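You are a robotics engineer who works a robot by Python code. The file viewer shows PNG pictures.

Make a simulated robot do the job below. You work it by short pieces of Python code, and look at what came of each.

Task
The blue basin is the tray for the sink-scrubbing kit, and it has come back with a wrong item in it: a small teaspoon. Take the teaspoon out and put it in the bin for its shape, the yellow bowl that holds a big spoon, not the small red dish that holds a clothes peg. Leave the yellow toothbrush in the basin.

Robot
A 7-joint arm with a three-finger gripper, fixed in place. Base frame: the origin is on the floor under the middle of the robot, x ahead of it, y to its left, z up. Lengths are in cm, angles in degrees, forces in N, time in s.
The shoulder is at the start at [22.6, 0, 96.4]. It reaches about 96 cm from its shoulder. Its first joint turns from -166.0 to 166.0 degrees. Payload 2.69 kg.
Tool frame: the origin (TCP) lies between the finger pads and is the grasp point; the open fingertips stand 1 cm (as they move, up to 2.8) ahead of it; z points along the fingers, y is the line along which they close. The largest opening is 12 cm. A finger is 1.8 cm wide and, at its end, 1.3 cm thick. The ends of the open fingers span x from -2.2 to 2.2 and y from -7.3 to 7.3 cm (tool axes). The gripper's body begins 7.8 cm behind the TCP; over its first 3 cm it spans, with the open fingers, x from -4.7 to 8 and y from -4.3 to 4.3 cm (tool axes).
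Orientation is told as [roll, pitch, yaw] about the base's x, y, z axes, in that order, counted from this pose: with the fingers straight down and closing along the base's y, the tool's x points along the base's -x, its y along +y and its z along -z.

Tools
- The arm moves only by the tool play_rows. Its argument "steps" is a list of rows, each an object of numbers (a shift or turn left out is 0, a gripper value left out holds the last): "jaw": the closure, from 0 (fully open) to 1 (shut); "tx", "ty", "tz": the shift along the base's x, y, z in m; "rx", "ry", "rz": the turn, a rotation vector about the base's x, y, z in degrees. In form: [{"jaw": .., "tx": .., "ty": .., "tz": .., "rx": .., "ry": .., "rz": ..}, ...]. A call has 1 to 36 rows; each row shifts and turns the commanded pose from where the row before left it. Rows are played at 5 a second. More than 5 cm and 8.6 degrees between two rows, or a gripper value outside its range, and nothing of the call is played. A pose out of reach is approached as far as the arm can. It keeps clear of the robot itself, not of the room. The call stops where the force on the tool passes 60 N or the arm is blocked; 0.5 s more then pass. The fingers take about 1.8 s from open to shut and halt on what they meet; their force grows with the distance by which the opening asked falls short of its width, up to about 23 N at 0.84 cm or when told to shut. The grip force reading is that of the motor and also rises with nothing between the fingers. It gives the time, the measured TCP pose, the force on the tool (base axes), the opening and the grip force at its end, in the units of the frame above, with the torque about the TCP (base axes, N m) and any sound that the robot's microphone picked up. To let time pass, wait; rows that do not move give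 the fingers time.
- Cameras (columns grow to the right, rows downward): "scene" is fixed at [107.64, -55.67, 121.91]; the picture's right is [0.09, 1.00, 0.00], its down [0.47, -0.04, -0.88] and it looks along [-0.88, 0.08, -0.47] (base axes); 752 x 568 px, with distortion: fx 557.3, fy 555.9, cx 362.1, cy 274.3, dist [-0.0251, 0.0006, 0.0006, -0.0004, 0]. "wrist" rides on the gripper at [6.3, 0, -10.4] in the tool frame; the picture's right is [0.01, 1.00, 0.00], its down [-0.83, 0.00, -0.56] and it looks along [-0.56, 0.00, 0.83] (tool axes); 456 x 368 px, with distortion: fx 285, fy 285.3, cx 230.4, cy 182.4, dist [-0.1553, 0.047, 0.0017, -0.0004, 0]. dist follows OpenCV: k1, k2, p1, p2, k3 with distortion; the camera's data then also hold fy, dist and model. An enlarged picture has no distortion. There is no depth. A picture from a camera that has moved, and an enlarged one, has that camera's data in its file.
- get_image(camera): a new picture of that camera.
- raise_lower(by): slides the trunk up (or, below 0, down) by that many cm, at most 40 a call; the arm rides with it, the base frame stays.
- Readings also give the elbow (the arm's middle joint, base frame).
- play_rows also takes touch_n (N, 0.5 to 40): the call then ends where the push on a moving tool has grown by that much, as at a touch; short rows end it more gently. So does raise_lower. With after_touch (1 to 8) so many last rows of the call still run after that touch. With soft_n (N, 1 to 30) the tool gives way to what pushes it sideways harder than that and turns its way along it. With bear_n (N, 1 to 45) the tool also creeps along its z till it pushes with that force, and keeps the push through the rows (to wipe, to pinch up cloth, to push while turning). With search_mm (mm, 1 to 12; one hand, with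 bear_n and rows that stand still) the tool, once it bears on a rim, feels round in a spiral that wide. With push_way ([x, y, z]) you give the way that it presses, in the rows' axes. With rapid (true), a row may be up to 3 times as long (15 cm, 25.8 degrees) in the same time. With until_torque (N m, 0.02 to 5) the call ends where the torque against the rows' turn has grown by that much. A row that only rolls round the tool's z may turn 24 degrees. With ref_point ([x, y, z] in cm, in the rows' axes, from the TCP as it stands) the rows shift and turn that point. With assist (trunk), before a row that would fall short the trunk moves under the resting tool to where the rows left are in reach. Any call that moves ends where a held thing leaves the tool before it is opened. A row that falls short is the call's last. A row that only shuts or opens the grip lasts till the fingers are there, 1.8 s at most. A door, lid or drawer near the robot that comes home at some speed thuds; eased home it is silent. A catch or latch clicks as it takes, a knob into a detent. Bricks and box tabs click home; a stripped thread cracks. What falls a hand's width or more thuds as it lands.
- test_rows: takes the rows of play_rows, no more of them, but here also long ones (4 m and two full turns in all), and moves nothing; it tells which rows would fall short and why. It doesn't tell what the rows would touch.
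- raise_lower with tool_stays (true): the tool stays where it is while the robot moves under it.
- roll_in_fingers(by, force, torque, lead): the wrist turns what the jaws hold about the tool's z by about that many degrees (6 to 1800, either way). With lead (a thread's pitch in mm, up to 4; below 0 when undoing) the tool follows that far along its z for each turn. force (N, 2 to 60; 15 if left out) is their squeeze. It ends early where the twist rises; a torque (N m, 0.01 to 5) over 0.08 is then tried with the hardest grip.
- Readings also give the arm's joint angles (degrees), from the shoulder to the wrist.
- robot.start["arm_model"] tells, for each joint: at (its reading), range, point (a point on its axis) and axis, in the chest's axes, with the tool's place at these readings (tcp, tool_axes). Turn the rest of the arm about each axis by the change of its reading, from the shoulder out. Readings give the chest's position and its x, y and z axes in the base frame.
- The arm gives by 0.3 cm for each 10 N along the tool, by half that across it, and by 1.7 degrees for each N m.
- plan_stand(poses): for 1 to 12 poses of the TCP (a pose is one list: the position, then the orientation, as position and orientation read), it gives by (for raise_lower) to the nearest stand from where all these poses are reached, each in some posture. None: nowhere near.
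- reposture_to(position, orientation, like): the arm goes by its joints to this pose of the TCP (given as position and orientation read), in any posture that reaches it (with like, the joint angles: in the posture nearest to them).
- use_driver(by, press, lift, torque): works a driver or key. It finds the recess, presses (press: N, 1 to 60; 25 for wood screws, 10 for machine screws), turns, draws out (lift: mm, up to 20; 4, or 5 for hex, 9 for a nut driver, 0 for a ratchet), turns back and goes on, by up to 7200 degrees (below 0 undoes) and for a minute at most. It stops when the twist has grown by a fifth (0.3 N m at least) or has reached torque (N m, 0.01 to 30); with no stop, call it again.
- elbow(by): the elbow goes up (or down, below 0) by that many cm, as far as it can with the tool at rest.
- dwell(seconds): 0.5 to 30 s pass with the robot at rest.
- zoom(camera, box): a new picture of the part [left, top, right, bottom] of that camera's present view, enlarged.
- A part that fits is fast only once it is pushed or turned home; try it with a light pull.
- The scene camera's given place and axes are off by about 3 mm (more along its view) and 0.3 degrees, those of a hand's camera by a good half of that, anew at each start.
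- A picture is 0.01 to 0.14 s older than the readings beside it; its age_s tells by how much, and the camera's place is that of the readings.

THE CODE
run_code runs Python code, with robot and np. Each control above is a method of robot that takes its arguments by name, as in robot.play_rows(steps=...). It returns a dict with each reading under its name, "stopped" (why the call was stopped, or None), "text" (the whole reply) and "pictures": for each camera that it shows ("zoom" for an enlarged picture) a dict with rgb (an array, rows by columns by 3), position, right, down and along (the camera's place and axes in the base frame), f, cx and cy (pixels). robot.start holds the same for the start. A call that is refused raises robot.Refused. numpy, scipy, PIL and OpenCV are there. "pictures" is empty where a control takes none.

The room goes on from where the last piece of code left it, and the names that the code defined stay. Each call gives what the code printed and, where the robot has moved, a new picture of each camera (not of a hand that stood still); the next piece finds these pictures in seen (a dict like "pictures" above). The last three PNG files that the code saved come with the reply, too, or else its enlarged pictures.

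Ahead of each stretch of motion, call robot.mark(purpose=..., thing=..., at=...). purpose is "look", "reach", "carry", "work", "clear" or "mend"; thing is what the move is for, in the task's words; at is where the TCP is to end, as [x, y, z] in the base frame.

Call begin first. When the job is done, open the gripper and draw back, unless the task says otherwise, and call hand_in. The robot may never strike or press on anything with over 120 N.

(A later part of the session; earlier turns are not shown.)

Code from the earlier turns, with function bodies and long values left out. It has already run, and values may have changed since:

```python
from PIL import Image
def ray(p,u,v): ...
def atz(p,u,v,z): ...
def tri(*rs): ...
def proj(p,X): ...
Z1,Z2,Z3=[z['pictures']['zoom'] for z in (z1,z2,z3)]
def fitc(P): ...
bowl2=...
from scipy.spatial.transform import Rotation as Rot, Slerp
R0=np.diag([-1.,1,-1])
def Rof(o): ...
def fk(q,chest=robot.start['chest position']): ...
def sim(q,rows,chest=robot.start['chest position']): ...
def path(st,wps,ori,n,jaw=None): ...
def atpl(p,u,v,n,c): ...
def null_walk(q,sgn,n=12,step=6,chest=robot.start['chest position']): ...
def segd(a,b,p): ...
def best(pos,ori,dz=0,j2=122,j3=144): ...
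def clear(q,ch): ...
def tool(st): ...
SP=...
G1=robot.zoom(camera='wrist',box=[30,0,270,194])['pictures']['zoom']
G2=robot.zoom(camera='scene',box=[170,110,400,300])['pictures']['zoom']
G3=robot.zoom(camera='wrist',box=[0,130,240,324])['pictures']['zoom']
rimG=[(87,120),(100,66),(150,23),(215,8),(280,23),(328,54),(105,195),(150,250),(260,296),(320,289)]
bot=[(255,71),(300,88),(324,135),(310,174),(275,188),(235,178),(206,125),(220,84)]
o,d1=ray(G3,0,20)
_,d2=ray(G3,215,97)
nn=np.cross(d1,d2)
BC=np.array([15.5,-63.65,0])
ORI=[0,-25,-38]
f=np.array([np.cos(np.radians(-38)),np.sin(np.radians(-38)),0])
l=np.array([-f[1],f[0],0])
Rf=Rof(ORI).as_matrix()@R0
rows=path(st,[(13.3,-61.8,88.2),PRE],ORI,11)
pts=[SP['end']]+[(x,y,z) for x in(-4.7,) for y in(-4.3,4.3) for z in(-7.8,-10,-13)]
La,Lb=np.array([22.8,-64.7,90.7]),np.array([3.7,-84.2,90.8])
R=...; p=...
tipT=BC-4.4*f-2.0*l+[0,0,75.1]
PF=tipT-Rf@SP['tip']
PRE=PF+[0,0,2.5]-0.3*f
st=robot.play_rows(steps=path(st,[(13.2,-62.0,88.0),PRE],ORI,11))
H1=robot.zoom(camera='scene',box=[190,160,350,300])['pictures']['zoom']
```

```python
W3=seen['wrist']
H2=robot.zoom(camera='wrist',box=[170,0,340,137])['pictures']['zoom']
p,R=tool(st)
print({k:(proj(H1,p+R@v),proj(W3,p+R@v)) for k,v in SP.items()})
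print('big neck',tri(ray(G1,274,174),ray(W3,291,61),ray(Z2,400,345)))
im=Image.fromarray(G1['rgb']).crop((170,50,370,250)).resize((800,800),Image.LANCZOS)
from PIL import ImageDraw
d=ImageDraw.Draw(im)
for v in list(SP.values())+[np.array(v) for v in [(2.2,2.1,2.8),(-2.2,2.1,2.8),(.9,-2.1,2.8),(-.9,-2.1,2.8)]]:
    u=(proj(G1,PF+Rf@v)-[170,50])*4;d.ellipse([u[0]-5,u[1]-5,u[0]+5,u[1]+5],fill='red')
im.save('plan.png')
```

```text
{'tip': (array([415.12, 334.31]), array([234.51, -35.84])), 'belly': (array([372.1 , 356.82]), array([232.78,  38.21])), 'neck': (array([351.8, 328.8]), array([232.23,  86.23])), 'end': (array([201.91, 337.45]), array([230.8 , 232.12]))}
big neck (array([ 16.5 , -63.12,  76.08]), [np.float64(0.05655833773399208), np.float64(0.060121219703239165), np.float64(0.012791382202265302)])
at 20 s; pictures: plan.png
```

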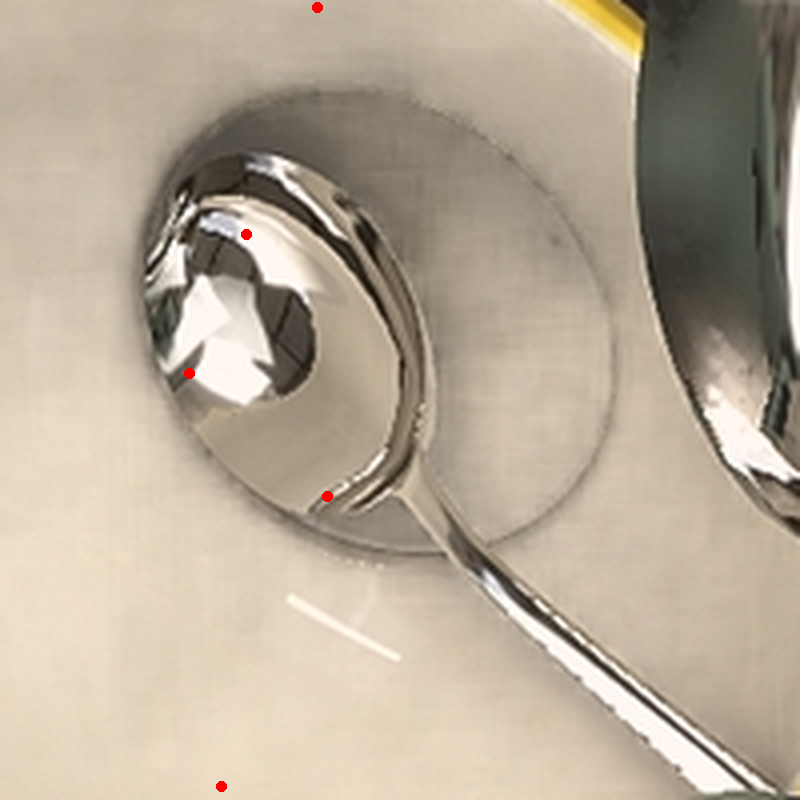

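```python
D=(PF+[0,0,-0.25]-np.array(st['position']))/100
w=np.array([.6,.6,.45,.3,.2,.15,.12,.1,.08]);w/=w.sum()
st=robot.play_rows(steps=[dict(tx=float(D[0]*k),ty=float(D[1]*k),tz=float(D[2]*k)) for k in w],touch_n=2)
print(st['text'])
H3=robot.zoom(camera='scene',box=[190,160,350,300])['pictures']['zoom']
```

```text
clock: 21.7
position: [15.66, -66.31, 79.71]
orientation: [-0.1, -25.0, -37.9]
ft_force: [-0.2, -0.5, -0.8]
wrist_torque: [0.01, 0.0, 0.0]
width: 0.69
grasp_force: 22.6
joint angles: [68.6, 105.3, 103.9, 72.7, 95.7, 86.7, 77.3]
elbow: [32.13, -33.77, 104.84]
joints allow a turn about the tool's z of: [90.0, -250.0]
trunk travel left (down, up): [-54.1, 7.2]
chest position: [12.66, 0.11, 96.4]
chest axes: [[1.0, 0.0, 0.0], [0.0, 1.0, 0.0001], [0.0, -0.0001, 1.0]]
at 22 s; pictures: scene, wrist, 047_zoom.png
```

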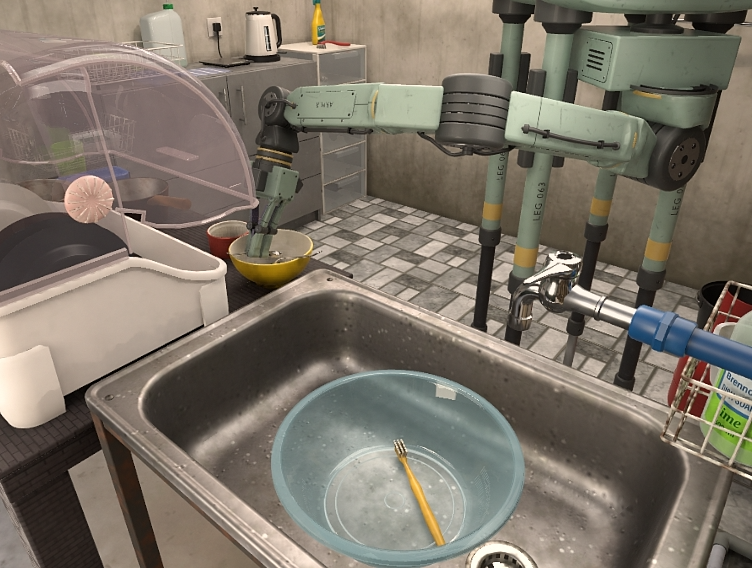

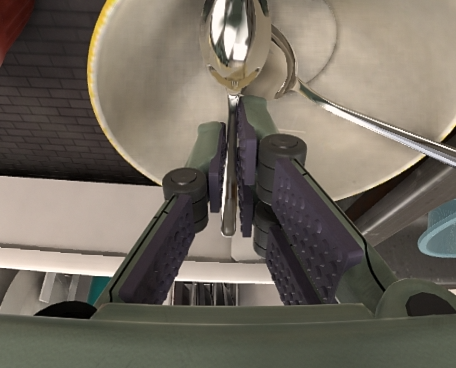

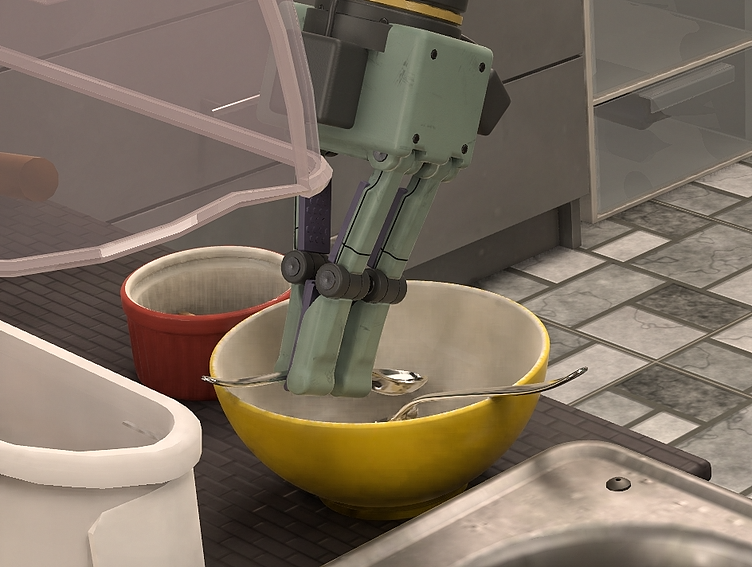

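```python
st=robot.play_rows(steps=[dict(tz=-0.0015),dict(tz=-0.0015),dict(tz=-0.001),dict(tz=-0.001)],touch_n=2)
print(st['text'])
robot.mark(purpose='clear',thing='teaspoon',at=st['position'])
st=robot.play_rows(steps=[dict(jaw=0.91),dict(jaw=0.84)])
print(st['text'])
H4=robot.zoom(camera='scene',box=[190,160,350,300])['pictures']['zoom']
```

```text
clock: 22.9
position: [15.63, -66.46, 79.24]
orientation: [-0.1, -25.0, -37.7]
ft_force: [0.4, -0.1, 1.3]
wrist_torque: [-0.09, -0.09, -0.03]
width: 0.69
grasp_force: 22.6
joint angles: [68.6, 105.0, 104.2, 72.8, 96.1, 86.4, 77.0]
elbow: [32.47, -33.86, 104.58]
joints allow a turn about the tool's z of: [90.0, -250.0]
trunk travel left (down, up): [-54.1, 7.2]
chest position: [12.66, 0.12, 96.4]
chest axes: [[1.0, 0.0, 0.0], [0.0, 1.0, -0.0001], [0.0, 0.0001, 1.0]]
clock: 23.9
position: [15.56, -66.28, 79.13]
orientation: [0.3, -25.0, -38.0]
ft_force: [-0.4, 0.9, -0.4]
mean force: [-0.12, 0.06, 0.44]
wrist_torque: [-0.03, -0.03, -0.02]
width: 1.88
grasp_force: 0.1
joint angles: [68.9, 104.9, 104.3, 72.3, 95.9, 86.7, 77.4]
elbow: [31.97, -33.61, 104.92]
joints allow a turn about the tool's z of: [90.0, -250.0]
trunk travel left (down, up): [-54.1, 7.2]
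chest position: [12.66, 0.11, 96.4]
chest axes: [[1.0, 0.0, 0.0], [0.0, 1.0, 0.0], [0.0, 0.0, 1.0]]
at 24 s; pictures: scene, wrist, 051_zoom.png
```

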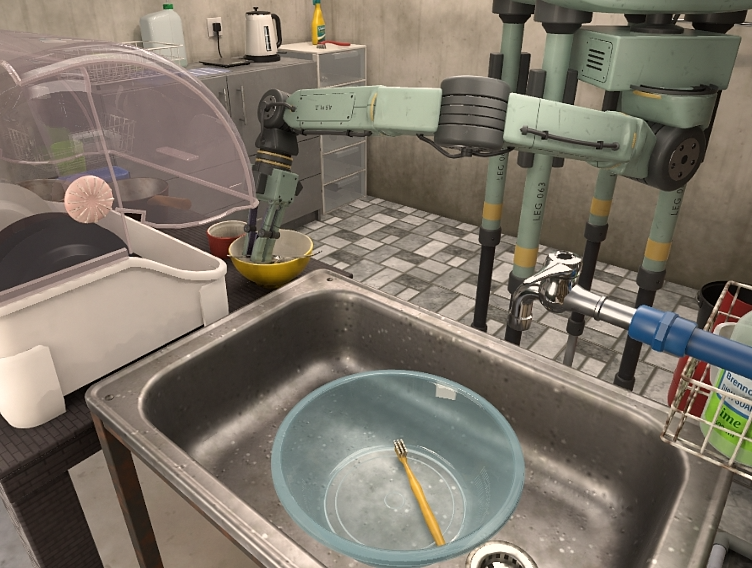

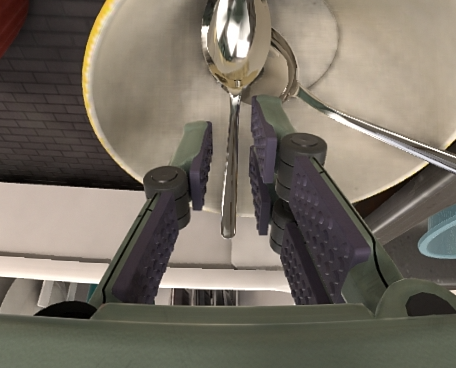

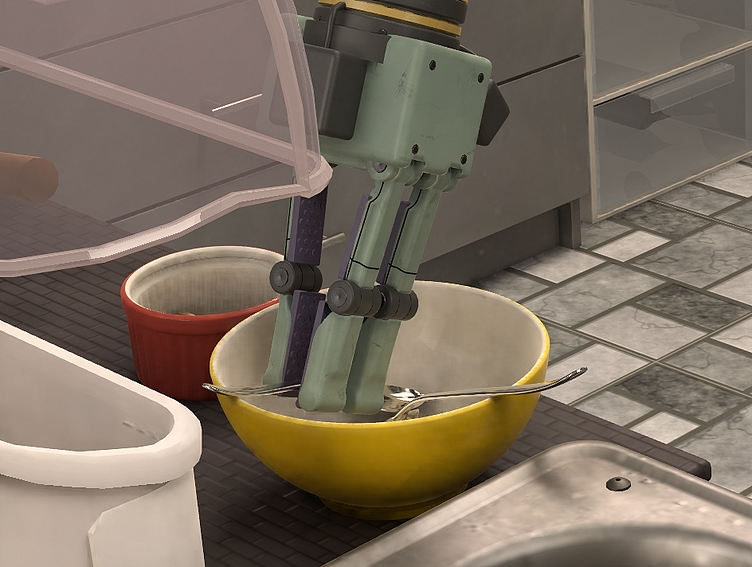

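```python
p,R=tool(st);tgt=p-18*R[:,2]
rows=path(st,[tgt],st['orientation'],12)
s=np.cumsum([r['tz'] for r in rows])*100
k=int(np.argmax(s>5))
for i,r in enumerate(rows): r['jaw']=0.84 if i<k else float(0.84*(1-(i-k+1)/(len(rows)-k)))
robot.mark(purpose='clear',thing='teaspoon',at=[float(x) for x in tgt])
st=robot.play_rows(steps=rows)
print(st['text'])
robot.zoom(camera='scene',box=[190,190,350,310]);robot.zoom(camera='scene',box=[255,355,545,568]);robot.zoom(camera='wrist',box=[130,50,370,244])
```

```text
clock: 26.7
position: [9.59, -61.67, 95.51]
orientation: [-0.2, -25.0, -38.0]
ft_force: [-0.7, -1.0, 0.0]
wrist_torque: [0.02, -0.03, 0.02]
width: 12.0
grasp_force: 0.1
joint angles: [72.8, 116.5, 94.1, 71.0, 88.1, 101.0, 77.5]
elbow: [28.86, -32.09, 112.51]
joints allow a turn about the tool's z of: [90.0, -150.0]
trunk travel left (down, up): [-54.1, 7.2]
chest position: [12.66, 0.11, 96.44]
chest axes: [[1.0, 0.0, 0.0], [0.0, 1.0, 0.0001], [0.0, -0.0001, 1.0]]
at 27 s; pictures: scene, wrist, 054_zoom.png, 055_zoom.png, 056_zoom.png
```

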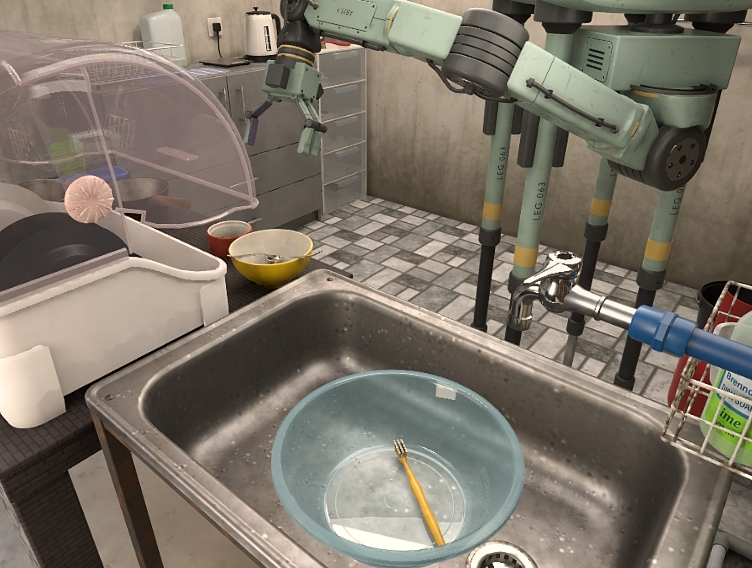

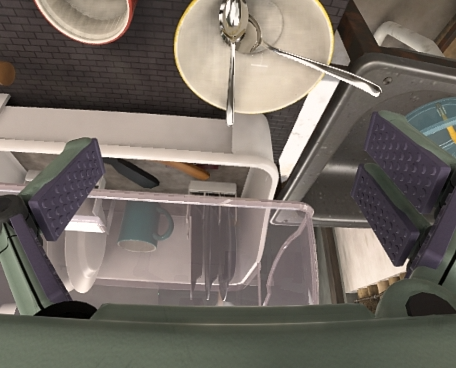

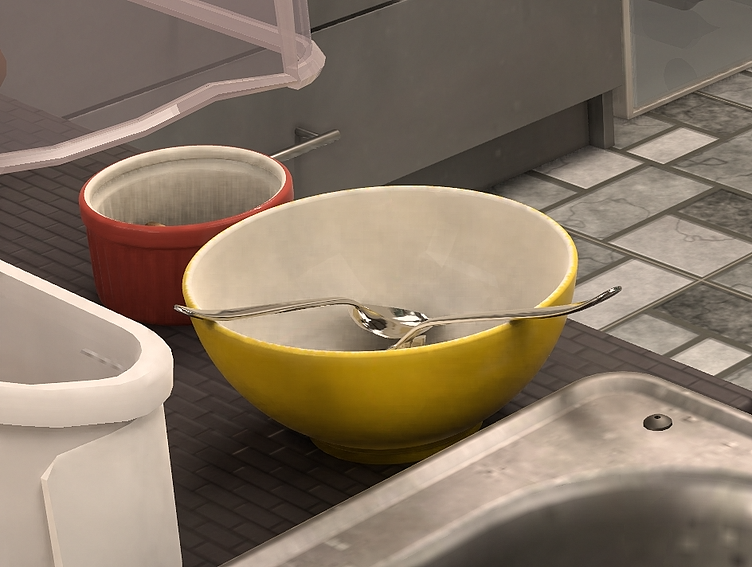

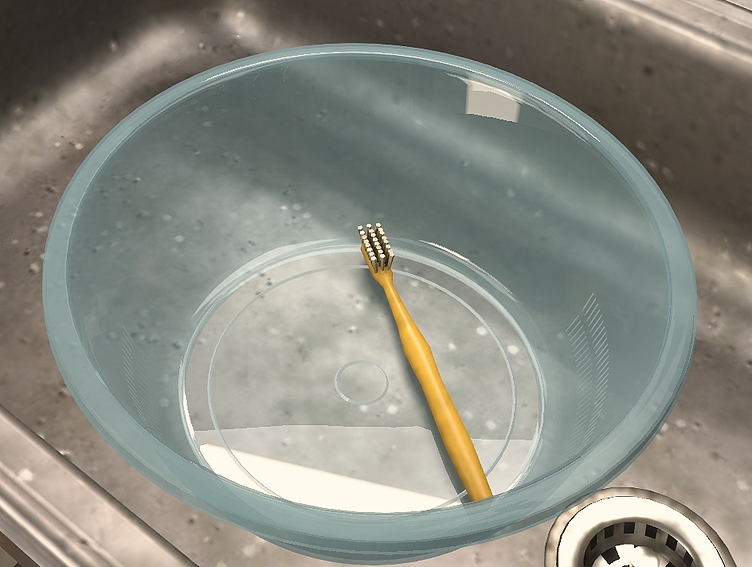

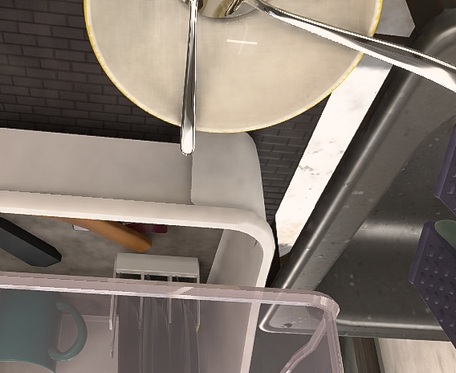

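Request:
hand_in()

```text
Handed in.
```

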